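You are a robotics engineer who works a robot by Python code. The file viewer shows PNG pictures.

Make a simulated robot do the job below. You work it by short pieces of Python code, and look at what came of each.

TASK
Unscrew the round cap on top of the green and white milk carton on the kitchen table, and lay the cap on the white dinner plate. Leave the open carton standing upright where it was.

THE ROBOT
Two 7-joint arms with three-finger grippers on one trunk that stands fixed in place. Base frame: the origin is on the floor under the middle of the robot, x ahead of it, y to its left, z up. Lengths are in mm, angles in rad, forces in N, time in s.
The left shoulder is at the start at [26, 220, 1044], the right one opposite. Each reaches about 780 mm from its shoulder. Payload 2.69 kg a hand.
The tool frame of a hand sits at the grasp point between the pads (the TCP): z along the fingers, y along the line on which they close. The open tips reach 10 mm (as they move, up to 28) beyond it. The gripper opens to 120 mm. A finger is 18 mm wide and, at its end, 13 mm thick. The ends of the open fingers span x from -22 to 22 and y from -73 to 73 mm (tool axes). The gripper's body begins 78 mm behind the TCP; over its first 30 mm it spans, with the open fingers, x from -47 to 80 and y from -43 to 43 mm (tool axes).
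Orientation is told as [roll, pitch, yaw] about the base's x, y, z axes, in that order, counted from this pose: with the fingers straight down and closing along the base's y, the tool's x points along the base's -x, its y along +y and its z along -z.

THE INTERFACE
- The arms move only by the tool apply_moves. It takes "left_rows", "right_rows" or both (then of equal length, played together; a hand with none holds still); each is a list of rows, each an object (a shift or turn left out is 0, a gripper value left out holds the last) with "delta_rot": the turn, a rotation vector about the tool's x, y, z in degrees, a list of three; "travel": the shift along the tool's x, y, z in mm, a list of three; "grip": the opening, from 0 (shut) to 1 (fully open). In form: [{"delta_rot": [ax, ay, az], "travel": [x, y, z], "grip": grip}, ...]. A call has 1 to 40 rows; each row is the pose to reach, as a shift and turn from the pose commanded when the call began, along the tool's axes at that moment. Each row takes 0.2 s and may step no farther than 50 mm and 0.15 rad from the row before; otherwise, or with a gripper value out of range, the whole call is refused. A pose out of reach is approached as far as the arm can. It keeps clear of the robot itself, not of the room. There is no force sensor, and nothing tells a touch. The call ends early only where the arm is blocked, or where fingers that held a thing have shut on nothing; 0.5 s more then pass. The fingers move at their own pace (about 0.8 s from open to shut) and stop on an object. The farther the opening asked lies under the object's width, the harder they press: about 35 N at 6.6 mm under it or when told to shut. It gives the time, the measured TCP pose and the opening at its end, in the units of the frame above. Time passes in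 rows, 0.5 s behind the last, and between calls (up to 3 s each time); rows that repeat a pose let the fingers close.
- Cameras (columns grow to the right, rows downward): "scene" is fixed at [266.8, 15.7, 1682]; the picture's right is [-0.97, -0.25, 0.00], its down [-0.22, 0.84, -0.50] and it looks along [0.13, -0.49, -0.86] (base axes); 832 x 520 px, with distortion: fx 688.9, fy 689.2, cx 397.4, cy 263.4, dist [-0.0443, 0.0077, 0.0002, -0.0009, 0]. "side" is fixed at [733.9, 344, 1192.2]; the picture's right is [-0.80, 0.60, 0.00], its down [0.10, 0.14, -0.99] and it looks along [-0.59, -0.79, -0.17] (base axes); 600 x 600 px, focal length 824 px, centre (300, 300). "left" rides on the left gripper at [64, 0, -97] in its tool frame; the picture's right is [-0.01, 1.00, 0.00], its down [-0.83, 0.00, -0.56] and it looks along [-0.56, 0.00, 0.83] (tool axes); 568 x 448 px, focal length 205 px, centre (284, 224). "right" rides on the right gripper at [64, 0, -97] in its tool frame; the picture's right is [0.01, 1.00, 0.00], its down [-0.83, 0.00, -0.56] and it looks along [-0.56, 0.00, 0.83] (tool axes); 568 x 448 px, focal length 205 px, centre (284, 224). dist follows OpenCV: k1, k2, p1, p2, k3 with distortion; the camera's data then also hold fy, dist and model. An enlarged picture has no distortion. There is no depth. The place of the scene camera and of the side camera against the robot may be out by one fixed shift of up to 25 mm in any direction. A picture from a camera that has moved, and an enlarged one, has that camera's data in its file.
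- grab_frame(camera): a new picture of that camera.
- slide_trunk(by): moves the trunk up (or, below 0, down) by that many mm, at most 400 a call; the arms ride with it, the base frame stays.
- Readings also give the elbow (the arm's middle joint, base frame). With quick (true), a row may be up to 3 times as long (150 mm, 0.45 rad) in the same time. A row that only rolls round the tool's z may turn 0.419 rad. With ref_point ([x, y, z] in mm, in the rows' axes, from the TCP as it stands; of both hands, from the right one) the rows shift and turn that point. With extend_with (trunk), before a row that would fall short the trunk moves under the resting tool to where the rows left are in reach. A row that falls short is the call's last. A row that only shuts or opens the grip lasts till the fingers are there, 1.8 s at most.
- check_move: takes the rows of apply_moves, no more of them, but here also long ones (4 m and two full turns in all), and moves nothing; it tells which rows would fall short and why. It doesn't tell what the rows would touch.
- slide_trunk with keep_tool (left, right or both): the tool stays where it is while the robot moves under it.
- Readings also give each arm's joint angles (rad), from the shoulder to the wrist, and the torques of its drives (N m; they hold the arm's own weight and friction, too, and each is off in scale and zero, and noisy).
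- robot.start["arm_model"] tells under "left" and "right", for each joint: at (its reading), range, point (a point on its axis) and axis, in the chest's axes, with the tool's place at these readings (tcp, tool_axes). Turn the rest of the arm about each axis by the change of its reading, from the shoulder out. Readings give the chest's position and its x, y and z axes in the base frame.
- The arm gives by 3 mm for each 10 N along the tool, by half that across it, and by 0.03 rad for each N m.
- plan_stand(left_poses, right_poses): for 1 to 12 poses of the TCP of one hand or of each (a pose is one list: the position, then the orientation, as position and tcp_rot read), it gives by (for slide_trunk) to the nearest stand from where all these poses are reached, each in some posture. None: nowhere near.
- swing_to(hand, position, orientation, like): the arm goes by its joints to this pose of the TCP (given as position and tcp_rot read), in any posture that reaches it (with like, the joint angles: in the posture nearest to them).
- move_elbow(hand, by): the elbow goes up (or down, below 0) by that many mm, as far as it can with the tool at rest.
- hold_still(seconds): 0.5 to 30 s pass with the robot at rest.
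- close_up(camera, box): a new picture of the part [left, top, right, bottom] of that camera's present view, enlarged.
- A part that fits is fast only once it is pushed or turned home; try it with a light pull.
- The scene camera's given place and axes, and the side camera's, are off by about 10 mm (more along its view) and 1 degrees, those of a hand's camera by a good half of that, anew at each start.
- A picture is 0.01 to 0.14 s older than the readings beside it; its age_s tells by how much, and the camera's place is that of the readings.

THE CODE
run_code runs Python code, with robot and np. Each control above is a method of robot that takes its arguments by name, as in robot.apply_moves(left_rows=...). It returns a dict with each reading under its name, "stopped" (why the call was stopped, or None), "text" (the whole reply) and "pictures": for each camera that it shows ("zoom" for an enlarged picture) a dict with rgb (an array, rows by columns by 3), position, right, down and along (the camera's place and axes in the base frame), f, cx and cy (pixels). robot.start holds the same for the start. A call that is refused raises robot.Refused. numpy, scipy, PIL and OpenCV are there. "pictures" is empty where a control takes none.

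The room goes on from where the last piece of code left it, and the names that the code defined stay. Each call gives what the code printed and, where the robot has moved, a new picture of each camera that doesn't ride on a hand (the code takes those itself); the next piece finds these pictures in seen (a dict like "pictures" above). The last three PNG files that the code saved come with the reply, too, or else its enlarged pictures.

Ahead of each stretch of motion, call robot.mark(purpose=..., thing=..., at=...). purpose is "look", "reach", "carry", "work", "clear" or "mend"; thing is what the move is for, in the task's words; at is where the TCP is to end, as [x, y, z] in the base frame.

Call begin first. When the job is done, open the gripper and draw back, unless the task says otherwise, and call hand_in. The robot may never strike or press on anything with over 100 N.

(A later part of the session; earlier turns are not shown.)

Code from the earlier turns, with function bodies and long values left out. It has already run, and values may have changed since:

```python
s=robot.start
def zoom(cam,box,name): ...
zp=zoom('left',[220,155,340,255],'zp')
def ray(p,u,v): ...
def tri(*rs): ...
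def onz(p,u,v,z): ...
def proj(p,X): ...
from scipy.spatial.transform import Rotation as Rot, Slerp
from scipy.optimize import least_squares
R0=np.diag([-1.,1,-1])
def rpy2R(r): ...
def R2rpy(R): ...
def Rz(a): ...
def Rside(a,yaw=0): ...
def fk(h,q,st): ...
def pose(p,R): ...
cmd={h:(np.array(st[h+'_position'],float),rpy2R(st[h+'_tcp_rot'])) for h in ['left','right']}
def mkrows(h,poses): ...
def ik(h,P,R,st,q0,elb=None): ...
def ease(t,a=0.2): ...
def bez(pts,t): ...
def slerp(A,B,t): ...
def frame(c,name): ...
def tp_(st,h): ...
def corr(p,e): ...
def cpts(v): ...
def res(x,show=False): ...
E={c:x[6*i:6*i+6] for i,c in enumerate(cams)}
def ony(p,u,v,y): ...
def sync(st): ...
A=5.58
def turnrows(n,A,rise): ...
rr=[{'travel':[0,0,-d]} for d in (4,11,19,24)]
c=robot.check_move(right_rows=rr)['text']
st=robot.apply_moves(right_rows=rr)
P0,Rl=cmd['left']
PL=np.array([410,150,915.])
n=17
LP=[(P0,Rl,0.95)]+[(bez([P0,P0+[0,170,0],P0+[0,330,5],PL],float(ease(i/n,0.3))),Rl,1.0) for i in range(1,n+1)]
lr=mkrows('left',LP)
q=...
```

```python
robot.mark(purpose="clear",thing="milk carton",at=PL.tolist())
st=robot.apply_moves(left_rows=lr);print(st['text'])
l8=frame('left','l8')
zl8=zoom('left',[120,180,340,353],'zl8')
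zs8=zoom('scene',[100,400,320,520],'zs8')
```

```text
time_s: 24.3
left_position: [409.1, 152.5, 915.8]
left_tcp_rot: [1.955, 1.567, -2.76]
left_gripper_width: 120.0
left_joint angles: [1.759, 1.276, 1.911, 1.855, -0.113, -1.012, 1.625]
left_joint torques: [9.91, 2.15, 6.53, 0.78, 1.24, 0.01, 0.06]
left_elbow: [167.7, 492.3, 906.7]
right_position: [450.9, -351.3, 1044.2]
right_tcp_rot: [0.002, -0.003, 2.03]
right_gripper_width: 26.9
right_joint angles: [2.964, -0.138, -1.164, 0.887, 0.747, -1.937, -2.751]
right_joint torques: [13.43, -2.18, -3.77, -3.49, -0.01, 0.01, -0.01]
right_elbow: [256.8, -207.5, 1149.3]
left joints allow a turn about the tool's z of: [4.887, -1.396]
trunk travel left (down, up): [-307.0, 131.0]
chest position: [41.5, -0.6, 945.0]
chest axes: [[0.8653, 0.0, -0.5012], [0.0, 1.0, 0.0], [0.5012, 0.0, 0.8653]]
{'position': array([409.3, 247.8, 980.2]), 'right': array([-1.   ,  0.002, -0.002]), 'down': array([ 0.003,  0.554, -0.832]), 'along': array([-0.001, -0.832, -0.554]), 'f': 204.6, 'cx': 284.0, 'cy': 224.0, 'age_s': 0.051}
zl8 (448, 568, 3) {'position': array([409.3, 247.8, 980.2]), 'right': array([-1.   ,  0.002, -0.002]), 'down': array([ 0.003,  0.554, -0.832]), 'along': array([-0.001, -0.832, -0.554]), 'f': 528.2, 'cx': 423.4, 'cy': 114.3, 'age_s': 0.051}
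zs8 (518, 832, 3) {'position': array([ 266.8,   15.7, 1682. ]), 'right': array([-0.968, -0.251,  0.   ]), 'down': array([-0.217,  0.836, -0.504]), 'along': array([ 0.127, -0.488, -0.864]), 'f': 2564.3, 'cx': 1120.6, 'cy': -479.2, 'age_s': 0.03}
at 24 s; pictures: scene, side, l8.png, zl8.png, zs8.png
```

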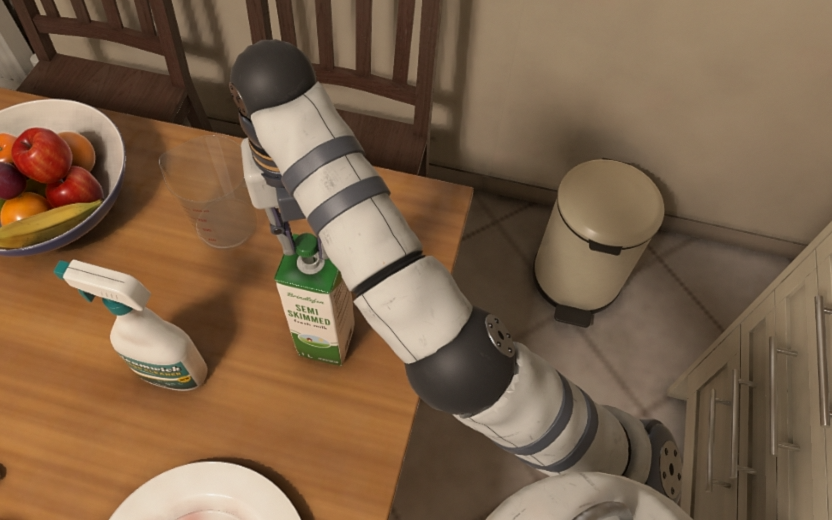

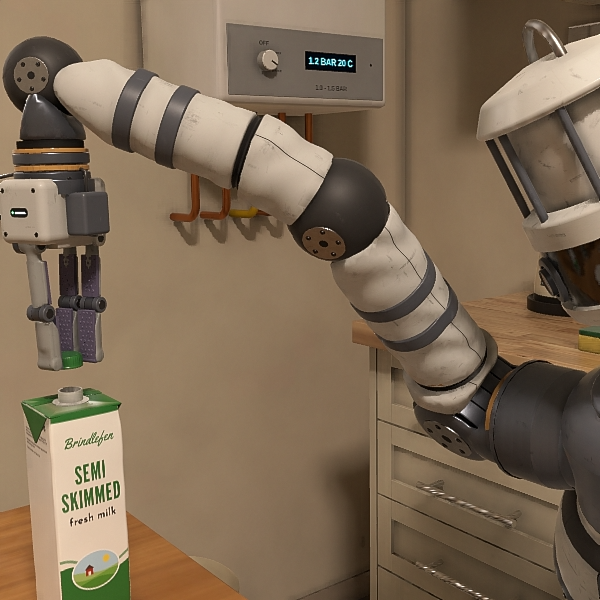

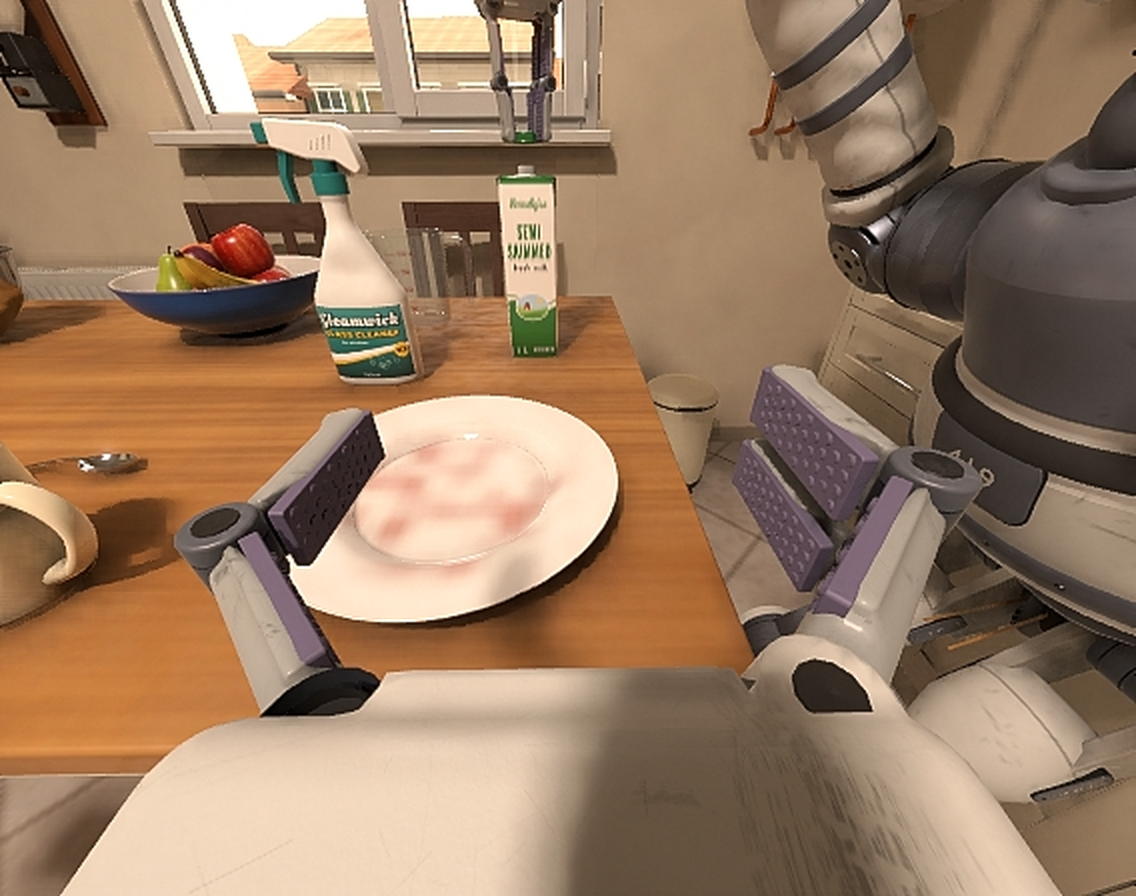

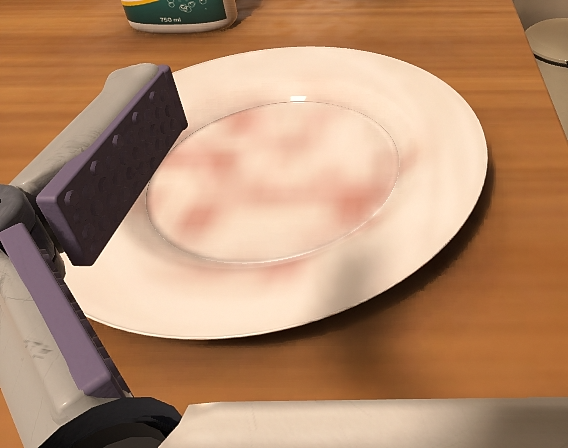

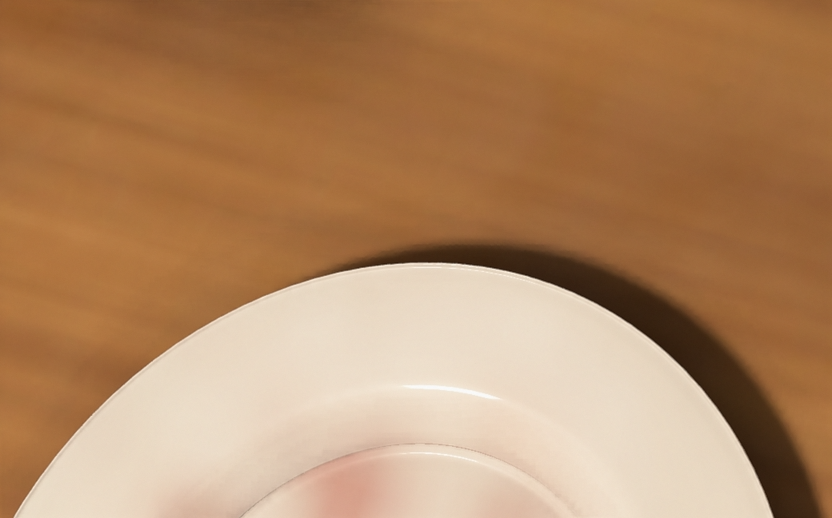

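```python
def fitc(views,x0):
    def f(v): return [np.linalg.norm(onz(p,u,w,v[2])[:2]-v[:2])-v[3] for p,pts in views for u,w in pts]
    so=least_squares(f,x0);return so.x,np.abs(so.fun).max()
a,b,c_=corr(zp,E['left']),corr(zl8,E['left']),corr(zs8,E['scene'])
inner=[(a,[(285,128),(285,346),(160,237),(411,237)]),(b,[(310,101),(398,160),(240,263),(147,197),(380,208)]),(c_,[(420,444),(243,517),(575,515)])]
outer=[(a,[(285,42),(285,426),(62,235),(508,235)]),(b,[(310,46),(487,155),(210,339),(85,316)]),(c_,[(430,263),(14,517),(773,517)])]
print(fitc(inner,[490,-15,770,75]),fitc(inner[:2],[490,-15,770,75]));print(fitc(outer,[490,-15,780,135]),fitc(outer[:2],[490,-15,780,135]))
print('blob',tri(ray(a,340,163),ray(b,355,203)),tri(ray(a,355,292),ray(b,198,217)))
print('carton base',proj(corr(l8,E['left']),[482.5,-318.5,761])*2,proj(corr(l8,E['left']),[417.5,-318.5,761])*2)
sync(st)
P0,Rr=cmd['right'];PR=np.array([488,-12,822.]);RR=Rz(np.pi/2+0.25)@R0;n=18
RP=[(bez([P0,P0+[5,190,8],PR+[0,0,190],PR],float(ease(i/n,0.3))),slerp(Rr,RR,float(ease(i/n,0.3))),None) for i in range(1,n+1)]
rr=mkrows('right',RP)
print(robot.check_move(right_rows=rr)['text'])
q=np.array(st['right_joint angles'])
for P,R,g in RP[1::2]+[(PR-[0,0,30],RR,0)]:
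    q,e,ea,el=ik('right',P,R,st,q);print(P.round(),q.round(2),round(e,1),el.round())
```

```text
(array([500.395, -10.812, 767.398,  78.754]), np.float64(4.1024349767201755)) (array([499.385, -10.597, 767.766,  78.476]), np.float64(3.0786957012165033))
(array([500.261, -10.255, 786.89 , 134.781]), np.float64(6.046322920630644)) (array([497.972, -10.101, 787.182, 134.373]), np.float64(3.7942200160914297))
blob (array([445.917,  22.14 , 764.106]), [2.9, 2.9]) (array([536.218,  34.103, 765.842]), [2.5, 2.5])
carton base [514.334 359.044] [558.378 358.776]
right 18 rows, max step 39.4 0.017
right hand would fall short: row 6, 7, 8, 9, 10, 11, 12, 13, 14, 15, 16, 17, 18 (row 6: joint 1, 2, 6 at its end (1 is at the shoulder); short by 21.0 mm and 0.017 rad; another posture of the arm reaches the last pose; with extend_with the robot looks for a place from which the rows are in reach)
[ 451. -335. 1045.] [ 2.97 -0.19 -1.17  0.93  0.77 -1.94 -2.74] 0.0 [ 254. -191. 1150.]
[ 454. -286. 1045.] [ 2.97 -0.32 -1.18  0.99  0.83 -1.96 -2.66] 0.0 [ 250. -155. 1146.]
[ 459. -212. 1039.] [ 2.97 -0.4  -1.09  0.92  0.88 -2.01 -2.44] 9.2 [ 248. -130. 1139.]
[ 467. -141. 1021.] [ 2.97 -0.4  -0.79  0.73  0.8  -1.99 -2.1 ] 19.8 [ 252. -126. 1133.]
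[475. -83. 990.] [ 2.97 -0.4  -0.39  0.67  0.57 -1.87 -1.82] 21.2 [ 254. -117. 1126.]
[482. -41. 942.] [ 2.97 -0.4  -0.05  0.78  0.34 -1.68 -1.62] 18.4 [ 253. -108. 1122.]
[487. -18. 883.] [ 2.97 -0.15  0.57  1.14 -0.26 -1.34 -1.25] 0.0 [ 261. -162. 1138.]
[488. -12. 838.] [ 2.92 -0.17  0.55  1.21 -0.27 -1.21 -1.21] 0.0 [ 270. -157. 1127.]
[488. -12. 822.] [ 2.9  -0.18  0.54  1.24 -0.27 -1.17 -1.2 ] 0.0 [ 274. -156. 1123.]
[488. -12. 792.] [ 2.86 -0.19  0.52  1.28 -0.29 -1.09 -1.19] 0.0 [ 281. -153. 1113.]
at 24 s; pictures: scene, side
```

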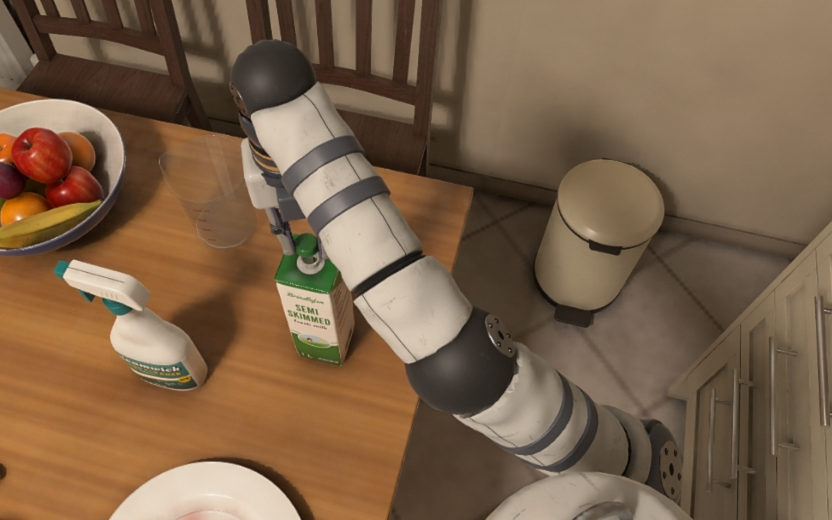

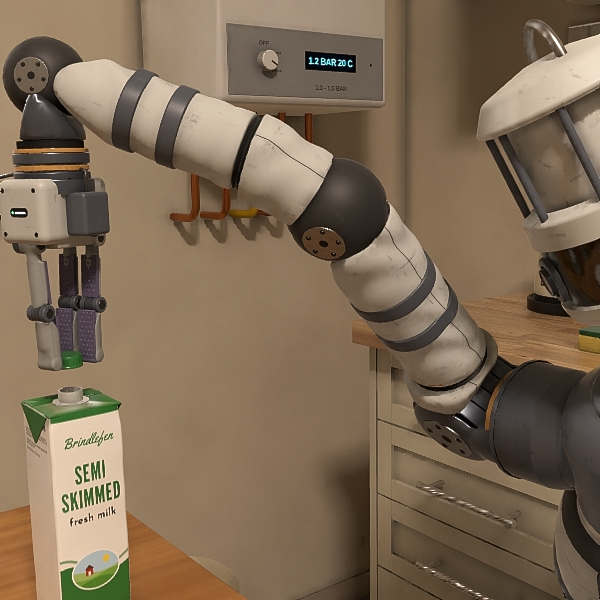

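```python
qr=np.array(st['right_joint angles'])
PR=np.array([494,-14,820.]);RR=Rz(np.pi/2+0.2)@R0
qe,e,ea,el=ik('right',PR,RR,st,np.array([2.9,-0.15,0.55,1.24,-0.27,-1.17,-1.2]));print(qe,e,el)
Pf0,Rf0,_=fk('right',qr,st);dP=P0-Pf0
for t in np.linspace(0,1,11):
    P,R,pts=fk('right',qr+(qe-qr)*t,st);print((P+dP*(1-t)).round(),R[:,2],pts[3].round())
def carry(c1,c2,n=18):
    return [(bez([P0,P0+c1,PR+c2,PR],float(ease(i/n,0.3))),slerp(Rr,RR,float(ease(i/n,0.3))),None) for i in range(1,n+1)]
for c1,c2 in [([15,130,0],[0,-60,90]),([25,130,0],[0,-90,70]),([20,120,0],[0,-120,70])]:
    RP=carry(c1,c2);rr=mkrows('right',RP)
    print(robot.check_move(right_rows=rr)['text'])
    q=qr.copy()
    for P,R,g in RP[1::2]:
        q,e,ea,el=ik('right',P,R,st,q);print(P.round(),q.round(2),round(e,1),el.round())
```

```text
[ 2.88  -0.178  0.528  1.208 -0.272 -1.177 -1.164] 8.992252218157609e-07 [ 277.16  -155.172 1118.31 ]
[ 451. -351. 1044.] [-0.003  0.003 -1.   ] [ 256. -207. 1151.]
[ 465. -338. 1012.] [-0.052  0.003 -0.999] [ 261. -203. 1146.]
[ 478. -320.  981.] [-0.096 -0.006 -0.995] [ 265. -199. 1141.]
[ 489. -298.  950.] [-0.132 -0.022 -0.991] [ 269. -194. 1137.]
[ 498. -271.  921.] [-0.155 -0.043 -0.987] [ 272. -189. 1133.]
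[ 504. -240.  895.] [-0.164 -0.065 -0.984] [ 274. -184. 1129.]
[ 509. -204.  871.] [-0.157 -0.082 -0.984] [ 276. -178. 1126.]
[ 511. -163.  851.] [-0.134 -0.09  -0.987] [ 277. -172. 1123.]
[ 510. -118.  835.] [-0.097 -0.082 -0.992] [ 278. -166. 1121.]
[504. -68. 824.] [-0.051 -0.053 -0.997] [ 278. -161. 1119.]
[494. -14. 820.] [-0. -0. -1.] [ 277. -155. 1118.]
right 18 rows, max step 36.1 0.021
right hand would fall short: row 7, 8, 9, 10, 11, 12, 13, 14, 15, 16, 17, 18 (row 7: joint 1, 2 at its end (1 is at the shoulder); short by 29.0 mm and 0.017 rad; another posture of the arm reaches the last pose; with extend_with the robot looks for a place from which the rows are in reach)
[ 452. -340. 1044.] [ 2.97 -0.18 -1.16  0.92  0.76 -1.93 -2.73] 0.0 [ 255. -196. 1151.]
[ 457. -305. 1039.] [ 2.97 -0.27 -1.15  0.98  0.8  -1.93 -2.67] 0.0 [ 253. -168. 1148.]
[ 465. -247. 1020.] [ 2.97 -0.4  -1.09  1.06  0.84 -1.9  -2.54] 2.2 [ 248. -130. 1139.]
[ 474. -186.  986.] [ 2.97 -0.4  -0.81  0.96  0.76 -1.84 -2.26] 19.1 [ 251. -126. 1134.]
[ 482. -128.  944.] [ 2.97 -0.4  -0.46  0.94  0.59 -1.69 -1.98] 25.5 [ 254. -119. 1128.]
[489. -77. 897.] [ 2.97 -0.4  -0.14  1.    0.4  -1.5  -1.74] 21.1 [ 254. -111. 1123.]
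[493. -39. 853.] [ 2.97 -0.15  0.46  1.23 -0.2  -1.23 -1.28] 0.0 [ 262. -164. 1137.]
[494. -20. 828.] [ 2.92 -0.2   0.46  1.21 -0.19 -1.18 -1.23] 0.0 [ 270. -150. 1125.]
[494. -14. 820.] [ 2.9  -0.22  0.46  1.21 -0.18 -1.17 -1.22] 0.0 [ 272. -145. 1121.]
right 18 rows, max step 35.4 0.021
right hand would fall short: row 7, 8, 9, 10, 11, 12, 13, 14, 15, 16, 17, 18 (row 7: joint 1, 2 at its end (1 is at the shoulder); short by 18.0 mm and 0.017 rad; another posture of the arm reaches the last pose; with extend_with the robot looks for a place from which the rows are in reach)
[ 453. -340. 1044.] [ 2.97 -0.17 -1.16  0.91  0.76 -1.93 -2.73] 0.0 [ 255. -196. 1150.]
[ 459. -306. 1038.] [ 2.96 -0.26 -1.14  0.96  0.79 -1.93 -2.66] 0.0 [ 254. -171. 1147.]
[ 469. -252. 1017.] [ 2.95 -0.4  -1.1   1.07  0.85 -1.89 -2.55] 0.0 [ 250. -130. 1137.]
[ 478. -195.  980.] [ 2.97 -0.4  -0.81  1.01  0.75 -1.8  -2.29] 15.9 [ 251. -126. 1134.]
[ 485. -141.  935.] [ 2.97 -0.4  -0.49  1.    0.6  -1.65 -2.03] 23.6 [ 254. -119. 1128.]
[490. -90. 888.] [ 2.97 -0.4  -0.18  1.06  0.43 -1.46 -1.79] 20.9 [ 254. -112. 1124.]
[493. -47. 848.] [ 2.97 -0.13  0.46  1.26 -0.21 -1.21 -1.29] 0.0 [ 263. -170. 1138.]
[494. -22. 826.] [ 2.92 -0.2   0.46  1.22 -0.19 -1.17 -1.23] 0.0 [ 270. -152. 1125.]
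[494. -14. 820.] [ 2.9  -0.22  0.46  1.21 -0.19 -1.17 -1.21] 0.0 [ 272. -146. 1121.]
right 18 rows, max step 35.4 0.021
right hand would fall short: row 7, 8, 9, 10, 11, 12, 13, 14, 15, 16, 17, 18 (row 7: joint 1, 2 at its end (1 is at the shoulder); short by 11.0 mm and 0.0 rad; another posture of the arm reaches the last pose; with extend_with the robot looks for a place from which the rows are in reach)
[ 453. -341. 1044.] [ 2.97 -0.17 -1.16  0.91  0.76 -1.93 -2.73] 0.0 [ 255. -197. 1150.]
[ 458. -310. 1038.] [ 2.96 -0.25 -1.15  0.97  0.79 -1.92 -2.67] 0.0 [ 254. -173. 1148.]
[ 467. -261. 1017.] [ 2.95 -0.39 -1.12  1.08  0.85 -1.88 -2.58] 0.0 [ 251. -133. 1138.]
[ 476. -209.  980.] [ 2.97 -0.4  -0.86  1.04  0.76 -1.79 -2.35] 14.5 [ 251. -127. 1135.]
[ 484. -157.  935.] [ 2.97 -0.4  -0.55  1.04  0.63 -1.65 -2.1 ] 23.3 [ 254. -121. 1129.]
[ 490. -104.  888.] [ 2.97 -0.4  -0.24  1.08  0.46 -1.47 -1.85] 22.0 [ 254. -113. 1124.]
[493. -55. 848.] [ 2.97 -0.1   0.48  1.28 -0.25 -1.2  -1.28] 0.0 [ 264. -179. 1140.]
[494. -25. 826.] [ 2.91 -0.18  0.49  1.23 -0.23 -1.17 -1.22] 0.0 [ 272. -157. 1125.]
[494. -14. 820.] [ 2.89 -0.2   0.49  1.21 -0.22 -1.17 -1.19] 0.0 [ 274. -150. 1120.]
at 24 s; pictures: scene, side
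```

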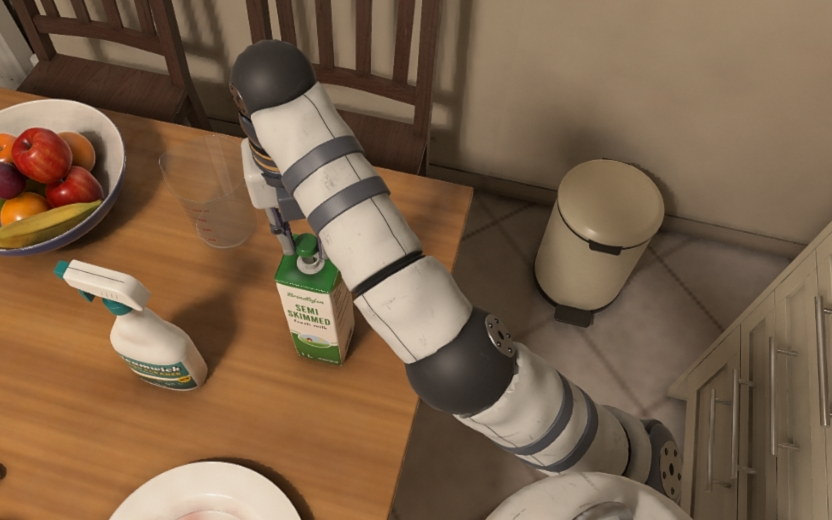

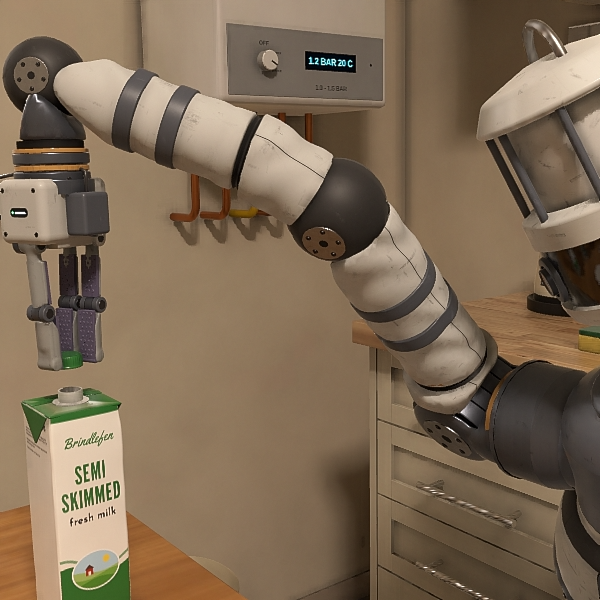

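```python
sc=corr(s['pictures']['scene'],E['scene']);l8c=corr(l8,E['left'])
print('spray head rear',tri(ray(l8c,182.5,85),ray(sc,147,300)),'spray base',onz(l8c,209,188,761))
boxes={'carton':([415,-386,760],[486,-316,997]),'spray':([595,-265,760],[700,-200,900]),'head':([612,-260,900],[720,-205,1030])}
def handpts():
    g=lambda xs,ys,zs:[(a,b,c) for a in xs for b in ys for c in zs]
    return np.array(g([-22,0,22],[-28,0,28],[28,0])+g([-25,25],[-45,0,45],[-25,-60])+g([-65,0,45],[-45,0,45],[-78,-140])+g([60,95],[-22,22],[-80,-125])+g([-45,45],[-45,45],[-220]),float)
HP=handpts()
def clear(RP):
    o={}
    for k,(lo,hi) in boxes.items():
        o[k]=round(min(np.linalg.norm(np.maximum(0,np.maximum(np.array(lo)-W,W-np.array(hi))),axis=1).min() for W in [P+HP@R.T for P,R,g in RP]))
    return o
import io,contextlib
def jpath(cps,n,yawe):
    out=[]
    for i in range(1,n+1):
        t=float(ease(i/n,0.25));q=bez(cps,t);P,R,pts=fk('right',q,st)
        z=R[:,2]/np.linalg.norm(R[:,2]);ax=np.cross([0,0,-1],z)
        Rt=Rot.from_rotvec(ax).as_matrix()@Rz(2.03+(yawe-2.03)*t)@R0
        out.append((P+dP*(1-t),Rt,None))
    return out
cands=[]
for yawe in [1.57]:
  RR=Rz(yawe)@R0
  qe,e,ea,el=ik('right',PR,RR,st,np.array([2.9,-0.15,0.55,1.24,-0.27,-1.17,-1.2]))
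  for q4 in [0.6,0.75,0.9]:
    for q2 in [-0.35,-0.45]:
      cps=[qr,[2.9,q2,-1.15,q4+0.1,0.9,-2.0,-2.5],[2.9,q2+0.1,0.1,q4,0.1,-1.6,-1.6],qe]
      RP=jpath(cps,22,yawe)
      with contextlib.redirect_stdout(io.StringIO()): rr=mkrows('right',RP)
      t=robot.check_move(right_rows=rr)['text']
      print(q4,q2,clear(RP),'tilt',round(max(np.arccos(-p[1][2,2]) for p in RP),2),t[:170])
      print(np.array([p[0] for p in RP])[2::3].round().tolist());cands.append(RP)
```

```text
spray head rear (array([ 611.55 , -253.667,  991.23 ]), [0.9, 0.9]) spray base [ 606.941 -259.246  761.   ]
0.6 -0.35 {'carton': 13, 'spray': 42, 'head': 24} tilt 0.08 every row is in reach
[[460.0, -334.0, 1046.0], [486.0, -284.0, 1036.0], [515.0, -226.0, 1001.0], [535.0, -166.0, 954.0], [540.0, -101.0, 903.0], [519.0, -39.0, 851.0], [496.0, -15.0, 822.0]]
0.6 -0.45 {'carton': 20, 'spray': 56, 'head': 38} tilt 0.13 every row is in reach
[[461.0, -329.0, 1048.0], [488.0, -267.0, 1038.0], [515.0, -200.0, 1000.0], [532.0, -141.0, 950.0], [535.0, -83.0, 898.0], [516.0, -33.0, 848.0], [496.0, -15.0, 822.0]]
0.75 -0.35 {'carton': 0, 'spray': 50, 'head': 33} tilt 0.13 every row is in reach
[[457.0, -335.0, 1043.0], [477.0, -290.0, 1024.0], [500.0, -235.0, 980.0], [516.0, -176.0, 928.0], [522.0, -108.0, 881.0], [510.0, -42.0, 842.0], [495.0, -16.0, 821.0]]
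0.75 -0.45 {'carton': 11, 'spray': 58, 'head': 40} tilt 0.16 every row is in reach
[[458.0, -330.0, 1044.0], [479.0, -273.0, 1026.0], [500.0, -212.0, 980.0], [514.0, -153.0, 925.0], [517.0, -92.0, 876.0], [507.0, -36.0, 839.0], [495.0, -15.0, 821.0]]
0.9 -0.35 {'carton': 0, 'spray': 50, 'head': 35} tilt 0.22 every row is in reach
[[455.0, -336.0, 1039.0], [468.0, -295.0, 1012.0], [483.0, -244.0, 960.0], [495.0, -185.0, 905.0], [502.0, -115.0, 860.0], [500.0, -46.0, 833.0], [495.0, -16.0, 821.0]]
0.9 -0.45 {'carton': 2, 'spray': 57, 'head': 42} tilt 0.24 every row is in reach
[[456.0, -332.0, 1041.0], [470.0, -279.0, 1014.0], [484.0, -222.0, 961.0], [492.0, -164.0, 902.0], [497.0, -101.0, 856.0], [497.0, -40.0, 830.0], [494.0, -15.0, 821.0]]
at 24 s; pictures: scene, side
```

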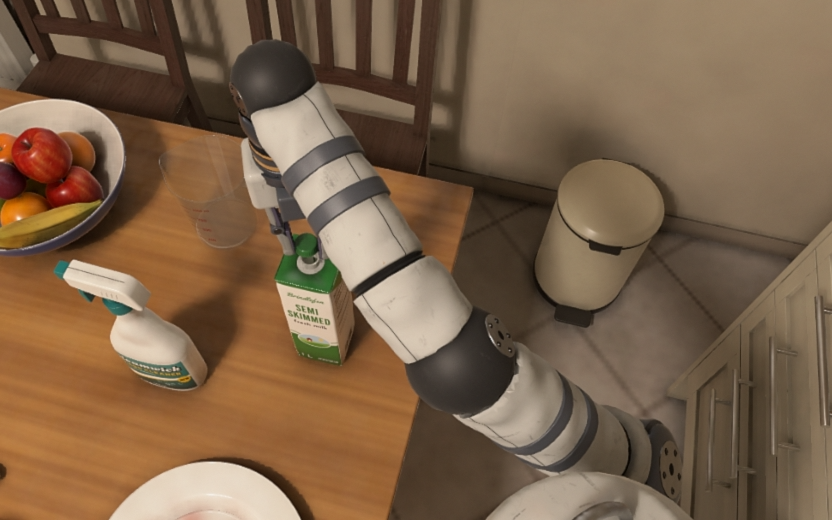

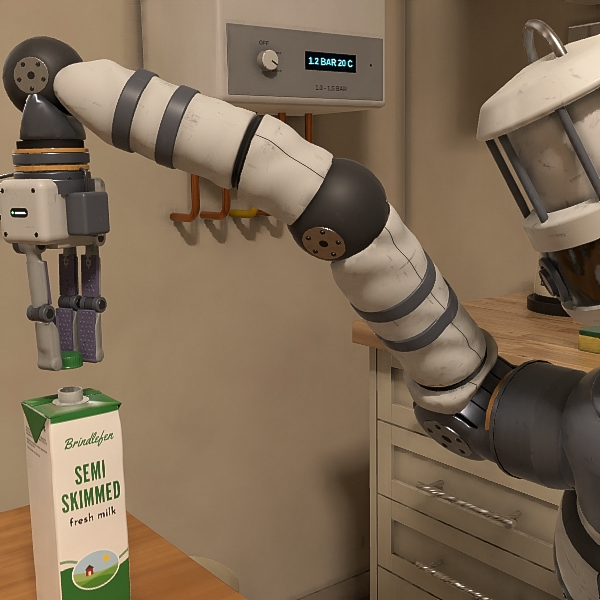

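```python
RP=cands[1];rr=mkrows('right',RP)
c=robot.check_move(right_rows=mkrows('right',RP+[(PR-[0,0,26],RR,None)]))['text'];print(c);assert 'every row' in c
robot.mark(purpose="carry",thing="round cap to the white dinner plate",at=[494,-14,797])
st=robot.apply_moves(right_rows=rr);print(st['text'])
st9=st
r9=frame('right','r9')
zl9=zoom('left',[165,195,285,290],'zl9')
```

```text
right 22 rows, max step 27.3 0.035
right 23 rows, max step 27.3 0.035
every row is in reach
time_s: 29.2
left_position: [409.1, 152.1, 915.5]
left_tcp_rot: [2.04, 1.565, -2.676]
left_gripper_width: 120.0
left_joint angles: [1.761, 1.274, 1.911, 1.855, -0.113, -1.012, 1.627]
left_joint torques: [9.28, 3.18, 6.25, 0.98, 1.23, 0.12, 0.01]
left_elbow: [166.2, 490.7, 907.5]
right_position: [494.6, -13.8, 820.5]
right_tcp_rot: [0.002, 0.0, 1.574]
right_gripper_width: 26.9
right_joint angles: [2.955, -0.356, 0.248, 1.201, 0.105, -1.168, -1.194]
right_joint torques: [14.05, 5.17, -1.26, -5.78, 0.05, -0.07, -0.04]
right_elbow: [256.4, -111.0, 1118.4]
right joints allow a turn about the tool's z of: [4.189, -2.269]
trunk travel left (down, up): [-307.0, 131.0]
chest position: [41.6, -0.6, 944.5]
chest axes: [[0.865, 0.0, -0.5018], [0.0, 1.0, 0.0], [0.5018, 0.0, 0.865]]
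{'position': array([495.1, -77.5, 916.2]), 'right': array([-1.   , -0.007,  0.001]), 'down': array([-0.006,  0.83 ,  0.557]), 'along': array([-0.005,  0.557, -0.83 ]), 'f': 204.6, 'cx': 284.0, 'cy': 224.0, 'age_s': 0.04}
zl9 (448, 568, 3) {'position': array([409.4, 247.5, 979.9]), 'right': array([-1.   ,  0.003, -0.002]), 'down': array([ 0.003,  0.554, -0.833]), 'along': array([-0.002, -0.833, -0.554]), 'f': 964.7, 'cx': 562.2, 'cy': 136.8, 'age_s': 0.035}
at 29 s; pictures: scene, side, r9.png, zl9.png
```

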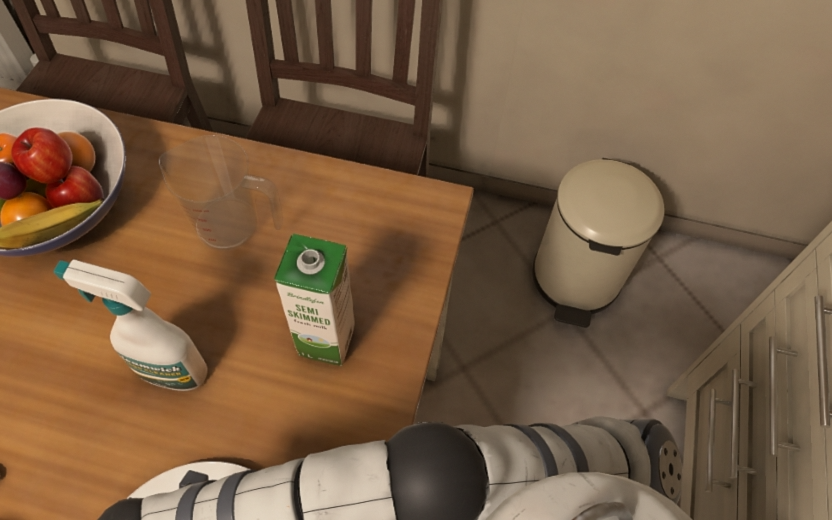

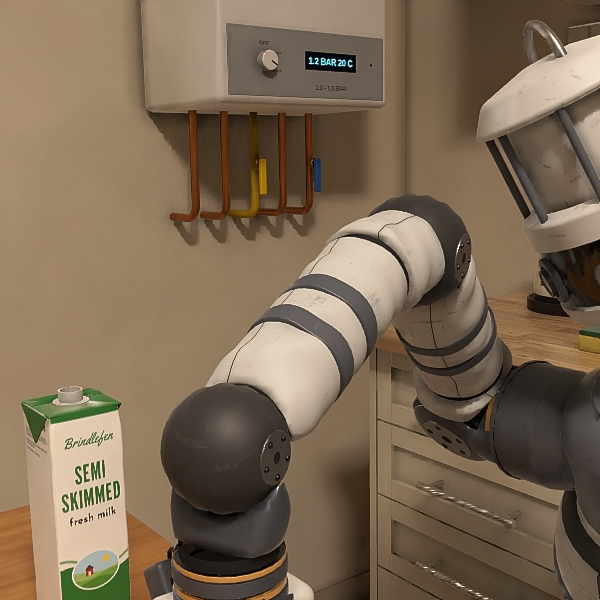

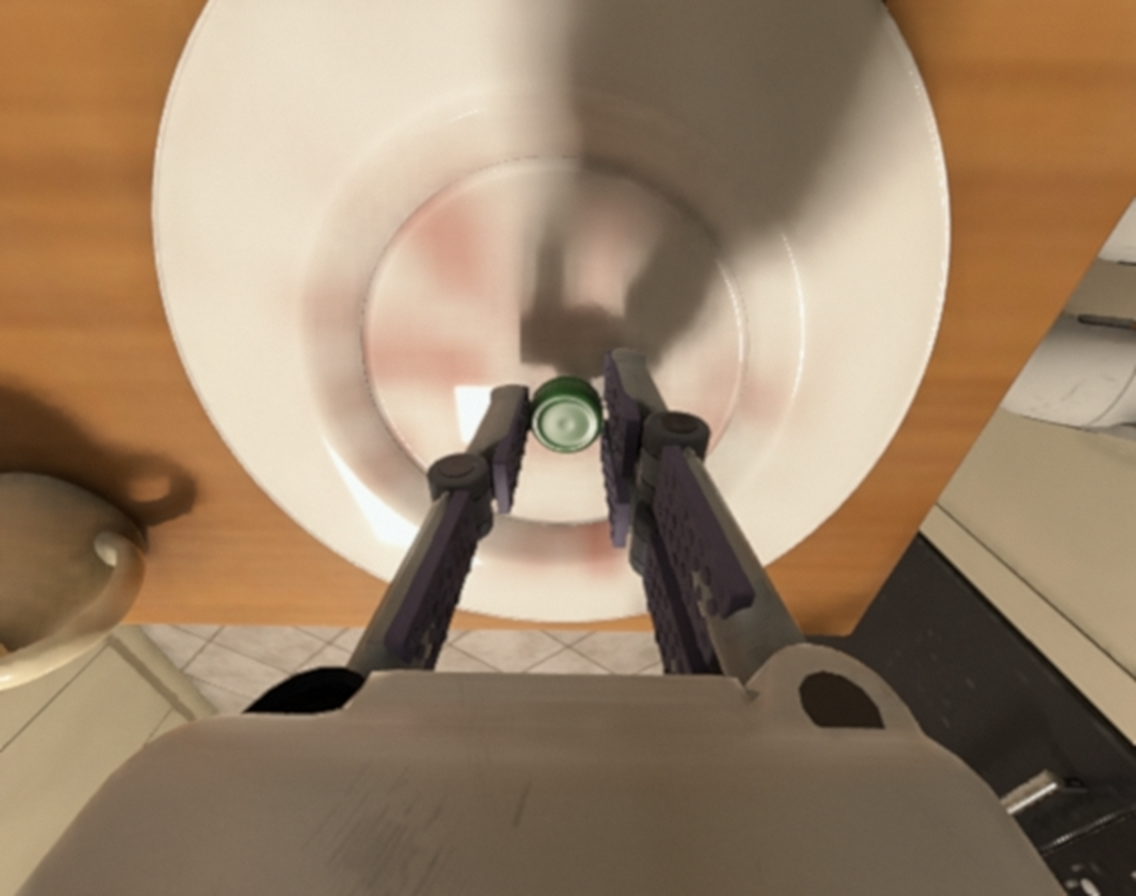

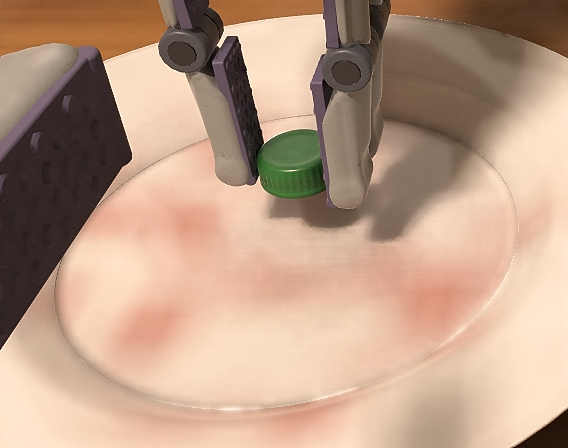

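```python
r9c=corr(r9,E['right']);zl9c=corr(zl9,E['left'])
v9=[(r9c,[(u/2,v/2) for u,v in [(363,340),(747,340),(555,156),(560,524),(418,210),(700,215),(400,455)]]),(zl9c,[(55,295),(518,230),(230,409),(420,125),(160,157),(470,320)])]
print(fitc(v9,[495,-12,767,78]),fitc(v9+inner[:1],[495,-12,767,78]),fitc(v9[:1]+inner[:1],[495,-12,767,78]))
print('cap top',tri(ray(r9c,283,212),ray(zl9c,298,151)))
print('cap front bottom',ony(zl9c,292,198,-13.8+14))
```

```text
(array([500.3  , -10.938, 767.895,  78.346]), np.float64(2.7466602067847106)) (array([499.564, -10.834, 767.641,  78.413]), np.float64(3.540149407229194)) (array([498.92 , -10.195, 765.237,  78.918]), np.float64(2.400869796944079))
cap top (array([495.092, -12.995, 801.509]), [0.9, 0.9])
cap front bottom [496.743   0.2   791.579]
at 29 s; pictures: none, as the robot has not moved
```

```python
robot.mark(purpose="carry",thing="round cap onto the white dinner plate",at=[494.6,-13.8,796.5])
st=robot.apply_moves(right_rows=[{'travel':[0,0,d]} for d in (6,13,19,22.5,24)]);print(st['text'])
zr10=zoom('right',[205,135,365,261],'zr10')
zl10=zoom('left',[185,215,275,286],'zl10')
```

```text
time_s: 30.7
left_position: [409.2, 152.1, 915.4]
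left_tcp_rot: [2.018, 1.566, -2.698]
left_gripper_width: 120.0
left_joint angles: [1.759, 1.274, 1.911, 1.855, -0.113, -1.012, 1.625]
left_joint torques: [9.93, 2.99, 6.51, 1.03, 1.24, 0.08, 0.02]
left_elbow: [166.2, 490.7, 907.5]
right_position: [496.2, -13.9, 796.1]
right_tcp_rot: [0.002, 0.0, 1.574]
right_gripper_width: 26.9
right_joint angles: [2.894, -0.281, 0.367, 1.232, -0.072, -1.103, -1.087]
right_joint torques: [14.62, 4.91, 0.18, -5.47, 0.04, -0.08, -0.06]
right_elbow: [274.5, -128.5, 1114.5]
right joints allow a turn about the tool's z of: [4.189, -2.443]
trunk travel left (down, up): [-307.0, 131.0]
chest position: [41.6, -0.6, 944.6]
chest axes: [[0.8651, 0.0, -0.5017], [0.0, 1.0, 0.0], [0.5017, 0.0, 0.8651]]
zr10 (448, 568, 3) {'position': array([495.3, -77.8, 893. ]), 'right': array([-1.   , -0.007,  0.003]), 'down': array([-0.004,  0.832,  0.555]), 'along': array([-0.006,  0.555, -0.832]), 'f': 726.2, 'cx': 280.4, 'cy': 316.3, 'age_s': 0.052}
zl10 (448, 568, 3) {'position': array([409.5, 247.5, 979.8]), 'right': array([-1.   ,  0.003, -0.002]), 'down': array([ 0.003,  0.554, -0.833]), 'along': array([-0.002, -0.833, -0.554]), 'f': 1290.8, 'cx': 624.7, 'cy': 56.8, 'age_s': 0.047}
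at 31 s; pictures: scene, side, zr10.png, zl10.png
```

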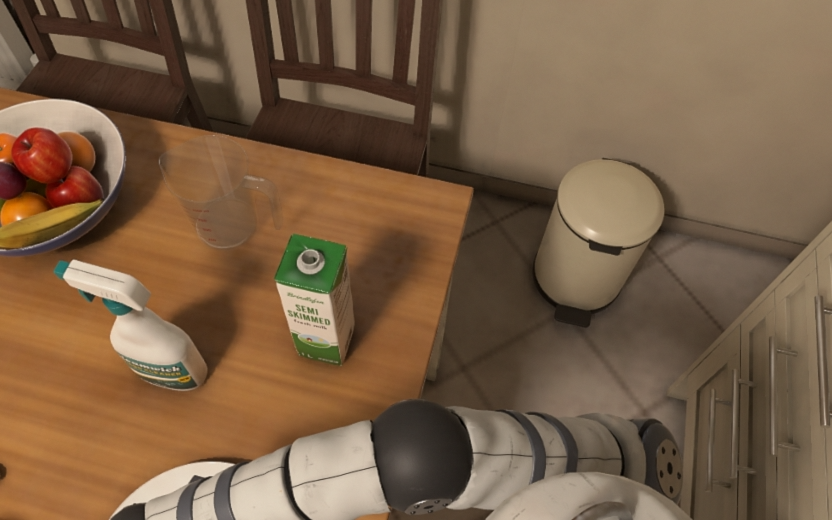

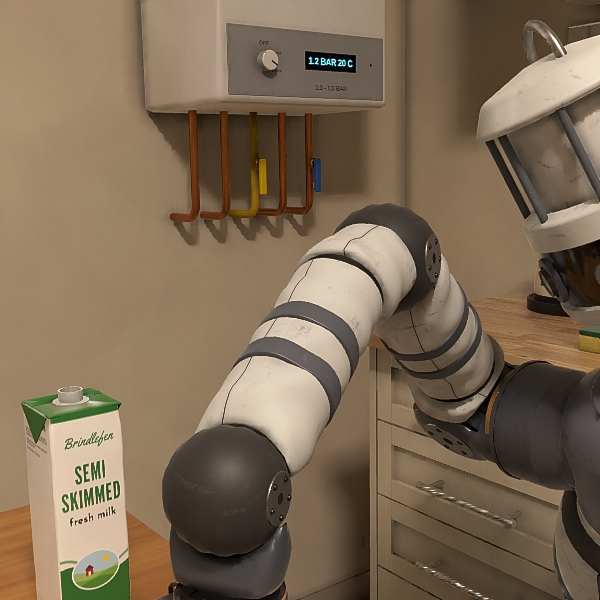

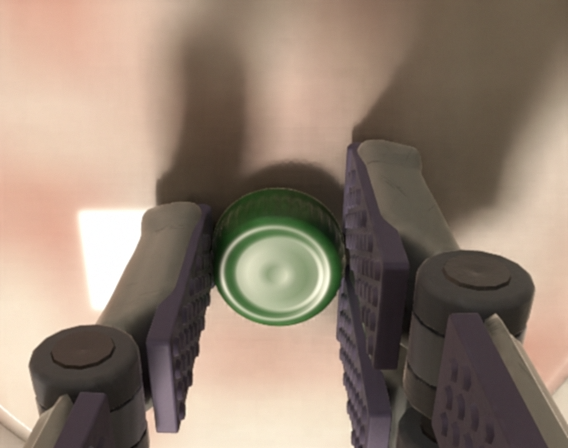

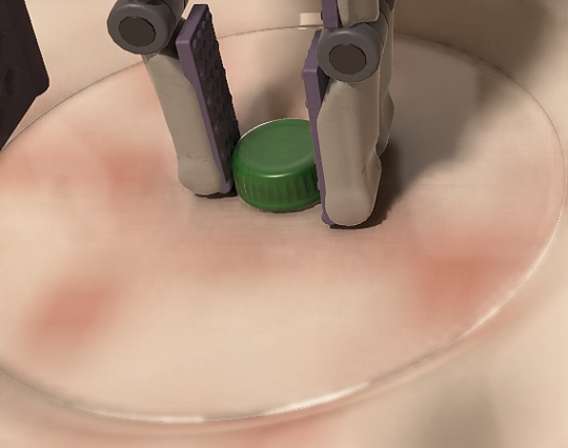

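```python
sync(st);P0,Rr=cmd['right']
for d in ([15,15,110],[20,20,100],[10,15,85],[10,10,70]):
    d=np.array(d,float);n=7
    RP=[(P0,Rr,0.55)]+[(bez([P0,P0+[0,0,d[2]*0.55],P0+d],float(ease(i/n,0.3))),Rr,0.55+0.45*min(1,i/5)) for i in range(1,n+1)]
    rr=mkrows('right',RP);c=robot.check_move(right_rows=rr)['text'];print(c)
    if 'every row' in c: break
assert 'every row' in c
robot.mark(purpose="clear",thing="round cap on the plate",at=(P0+d).tolist())
st=robot.apply_moves(right_rows=rr);print(st['text'])
l11=frame('left','l11');r11=frame('right','r11')
zs11=zoom('scene',[240,220,390,370],'zs11')
```

```text
right 8 rows, max step 23.4 0
every row is in reach
time_s: 33.2
left_position: [409.1, 152.2, 915.5]
left_tcp_rot: [2.046, 1.569, -2.668]
left_gripper_width: 120.0
left_joint angles: [1.761, 1.274, 1.911, 1.855, -0.113, -1.012, 1.627]
left_joint torques: [9.06, 2.87, 6.37, 1.01, 1.26, 0.08, 0.0]
left_elbow: [166.2, 490.7, 907.5]
right_position: [509.5, 2.0, 906.4]
right_tcp_rot: [-0.002, -0.001, 1.568]
right_gripper_width: 120.0
right_joint angles: [2.824, -0.188, 0.702, 0.803, -0.398, -1.555, -0.942]
right_joint torques: [15.82, 4.1, 1.44, -4.82, 0.03, -0.01, -0.05]
right_elbow: [284.2, -150.5, 1103.1]
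right joints allow a turn about the tool's z of: [4.189, -2.269]
trunk travel left (down, up): [-307.0, 131.0]
chest position: [41.3, 0.8, 943.2]
chest axes: [[0.8647, 0.0, -0.5023], [0.0, 1.0, 0.0], [0.5023, 0.0, 0.8647]]
{'position': array([409.4, 247.5, 979.9]), 'right': array([-1.   ,  0.003, -0.002]), 'down': array([ 0.003,  0.554, -0.833]), 'along': array([-0.002, -0.833, -0.554]), 'f': 204.6, 'cx': 284.0, 'cy': 224.0, 'age_s': 0.022}
{'position': array([ 510. ,  -61.4, 1003.5]), 'right': array([-1.   , -0.002, -0.003]), 'down': array([-0.003,  0.832,  0.555]), 'along': array([ 0.001,  0.555, -0.832]), 'f': 204.6, 'cx': 284.0, 'cy': 224.0, 'age_s': 0.027}
zs11 (518, 832, 3) {'position': array([ 266.8,   15.7, 1682. ]), 'right': array([-0.968, -0.251,  0.   ]), 'down': array([-0.217,  0.836, -0.504]), 'along': array([ 0.127, -0.488, -0.864]), 'f': 2375.7, 'cx': 700.7, 'cy': 149.8, 'age_s': 0.034}
at 33 s; pictures: scene, side, l11.png, r11.png, zs11.png
```

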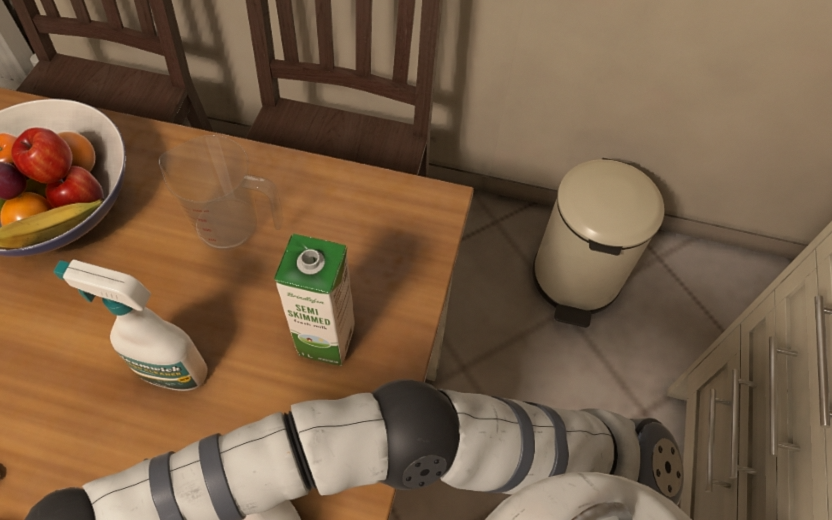

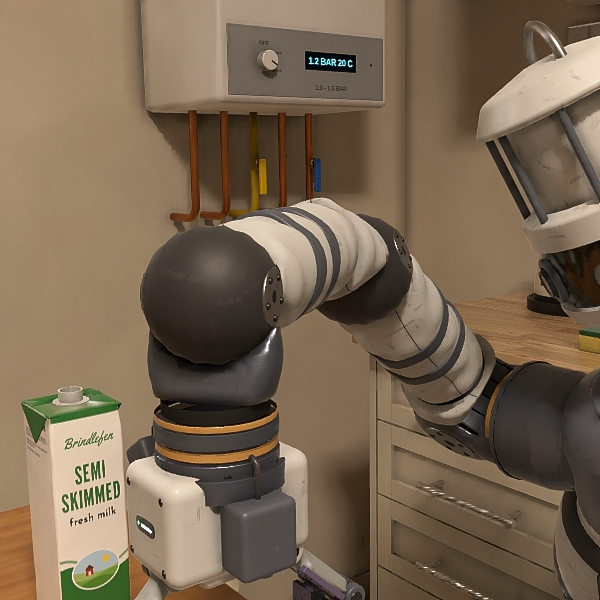

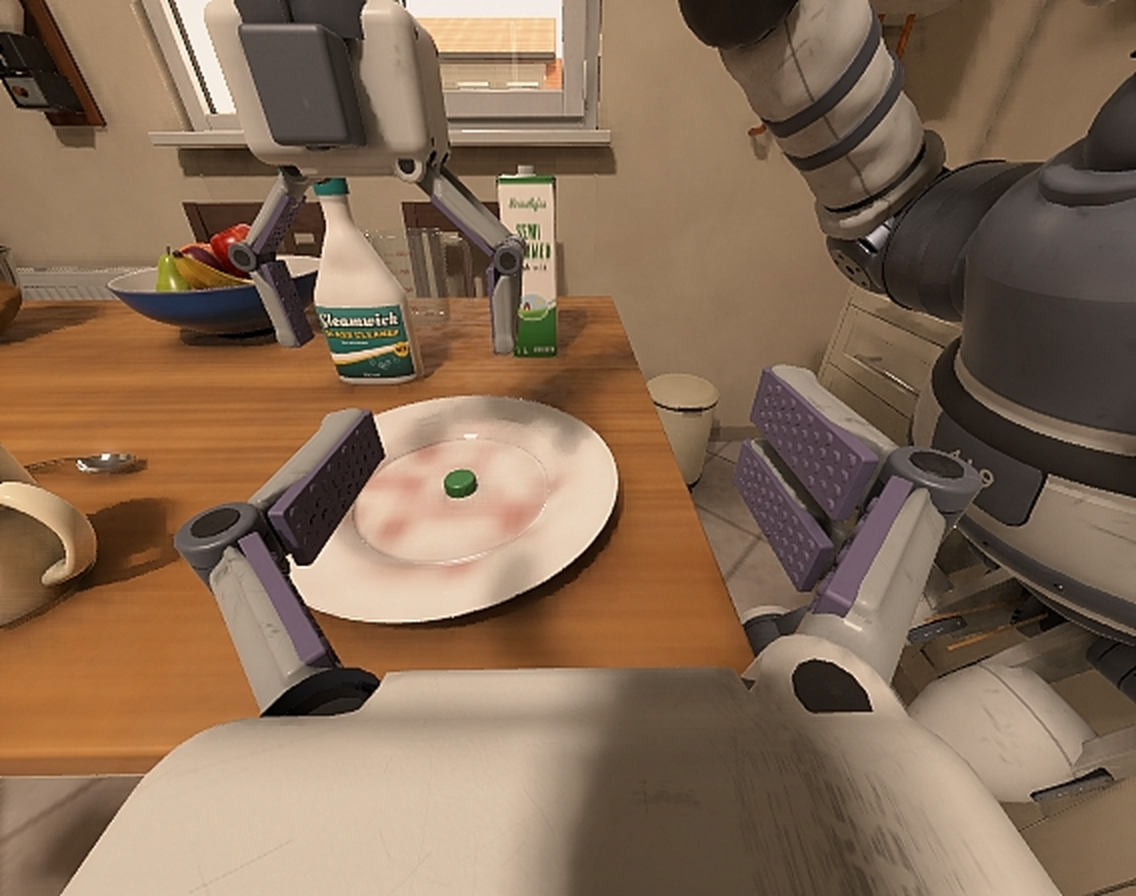

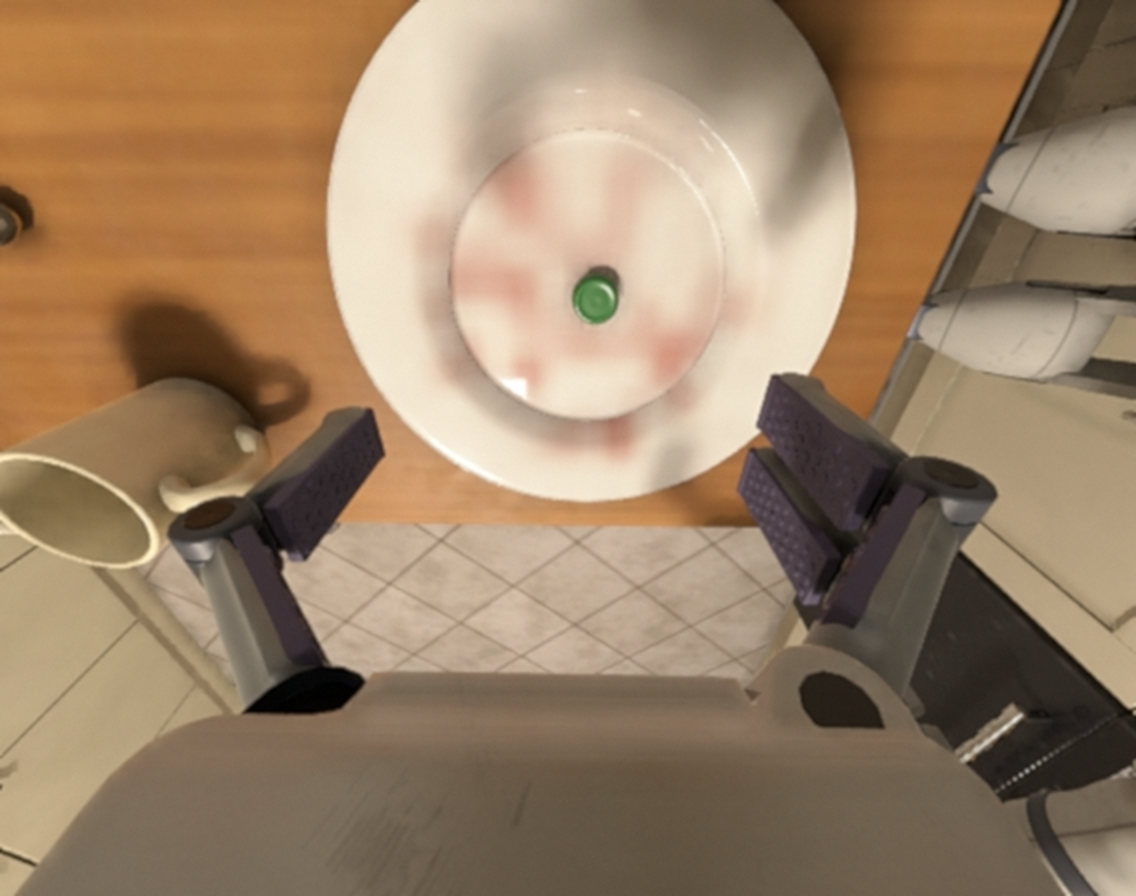

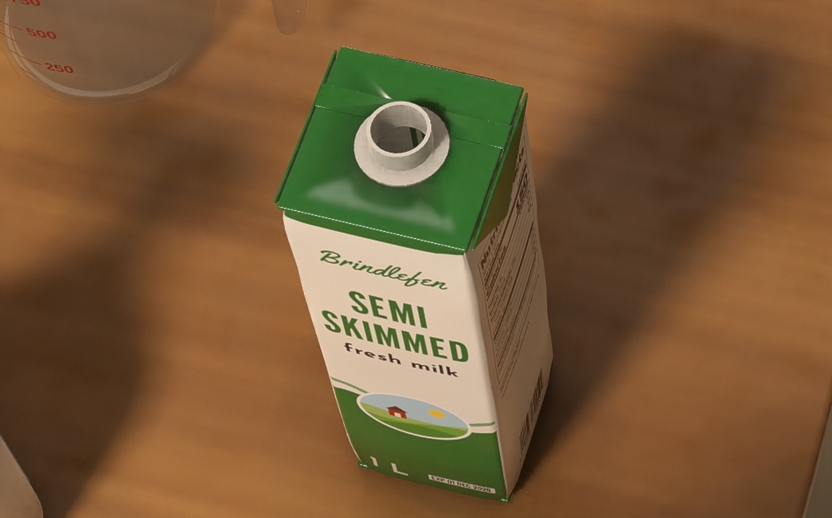

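Request:
hand_in()

```text
Handed in.
```

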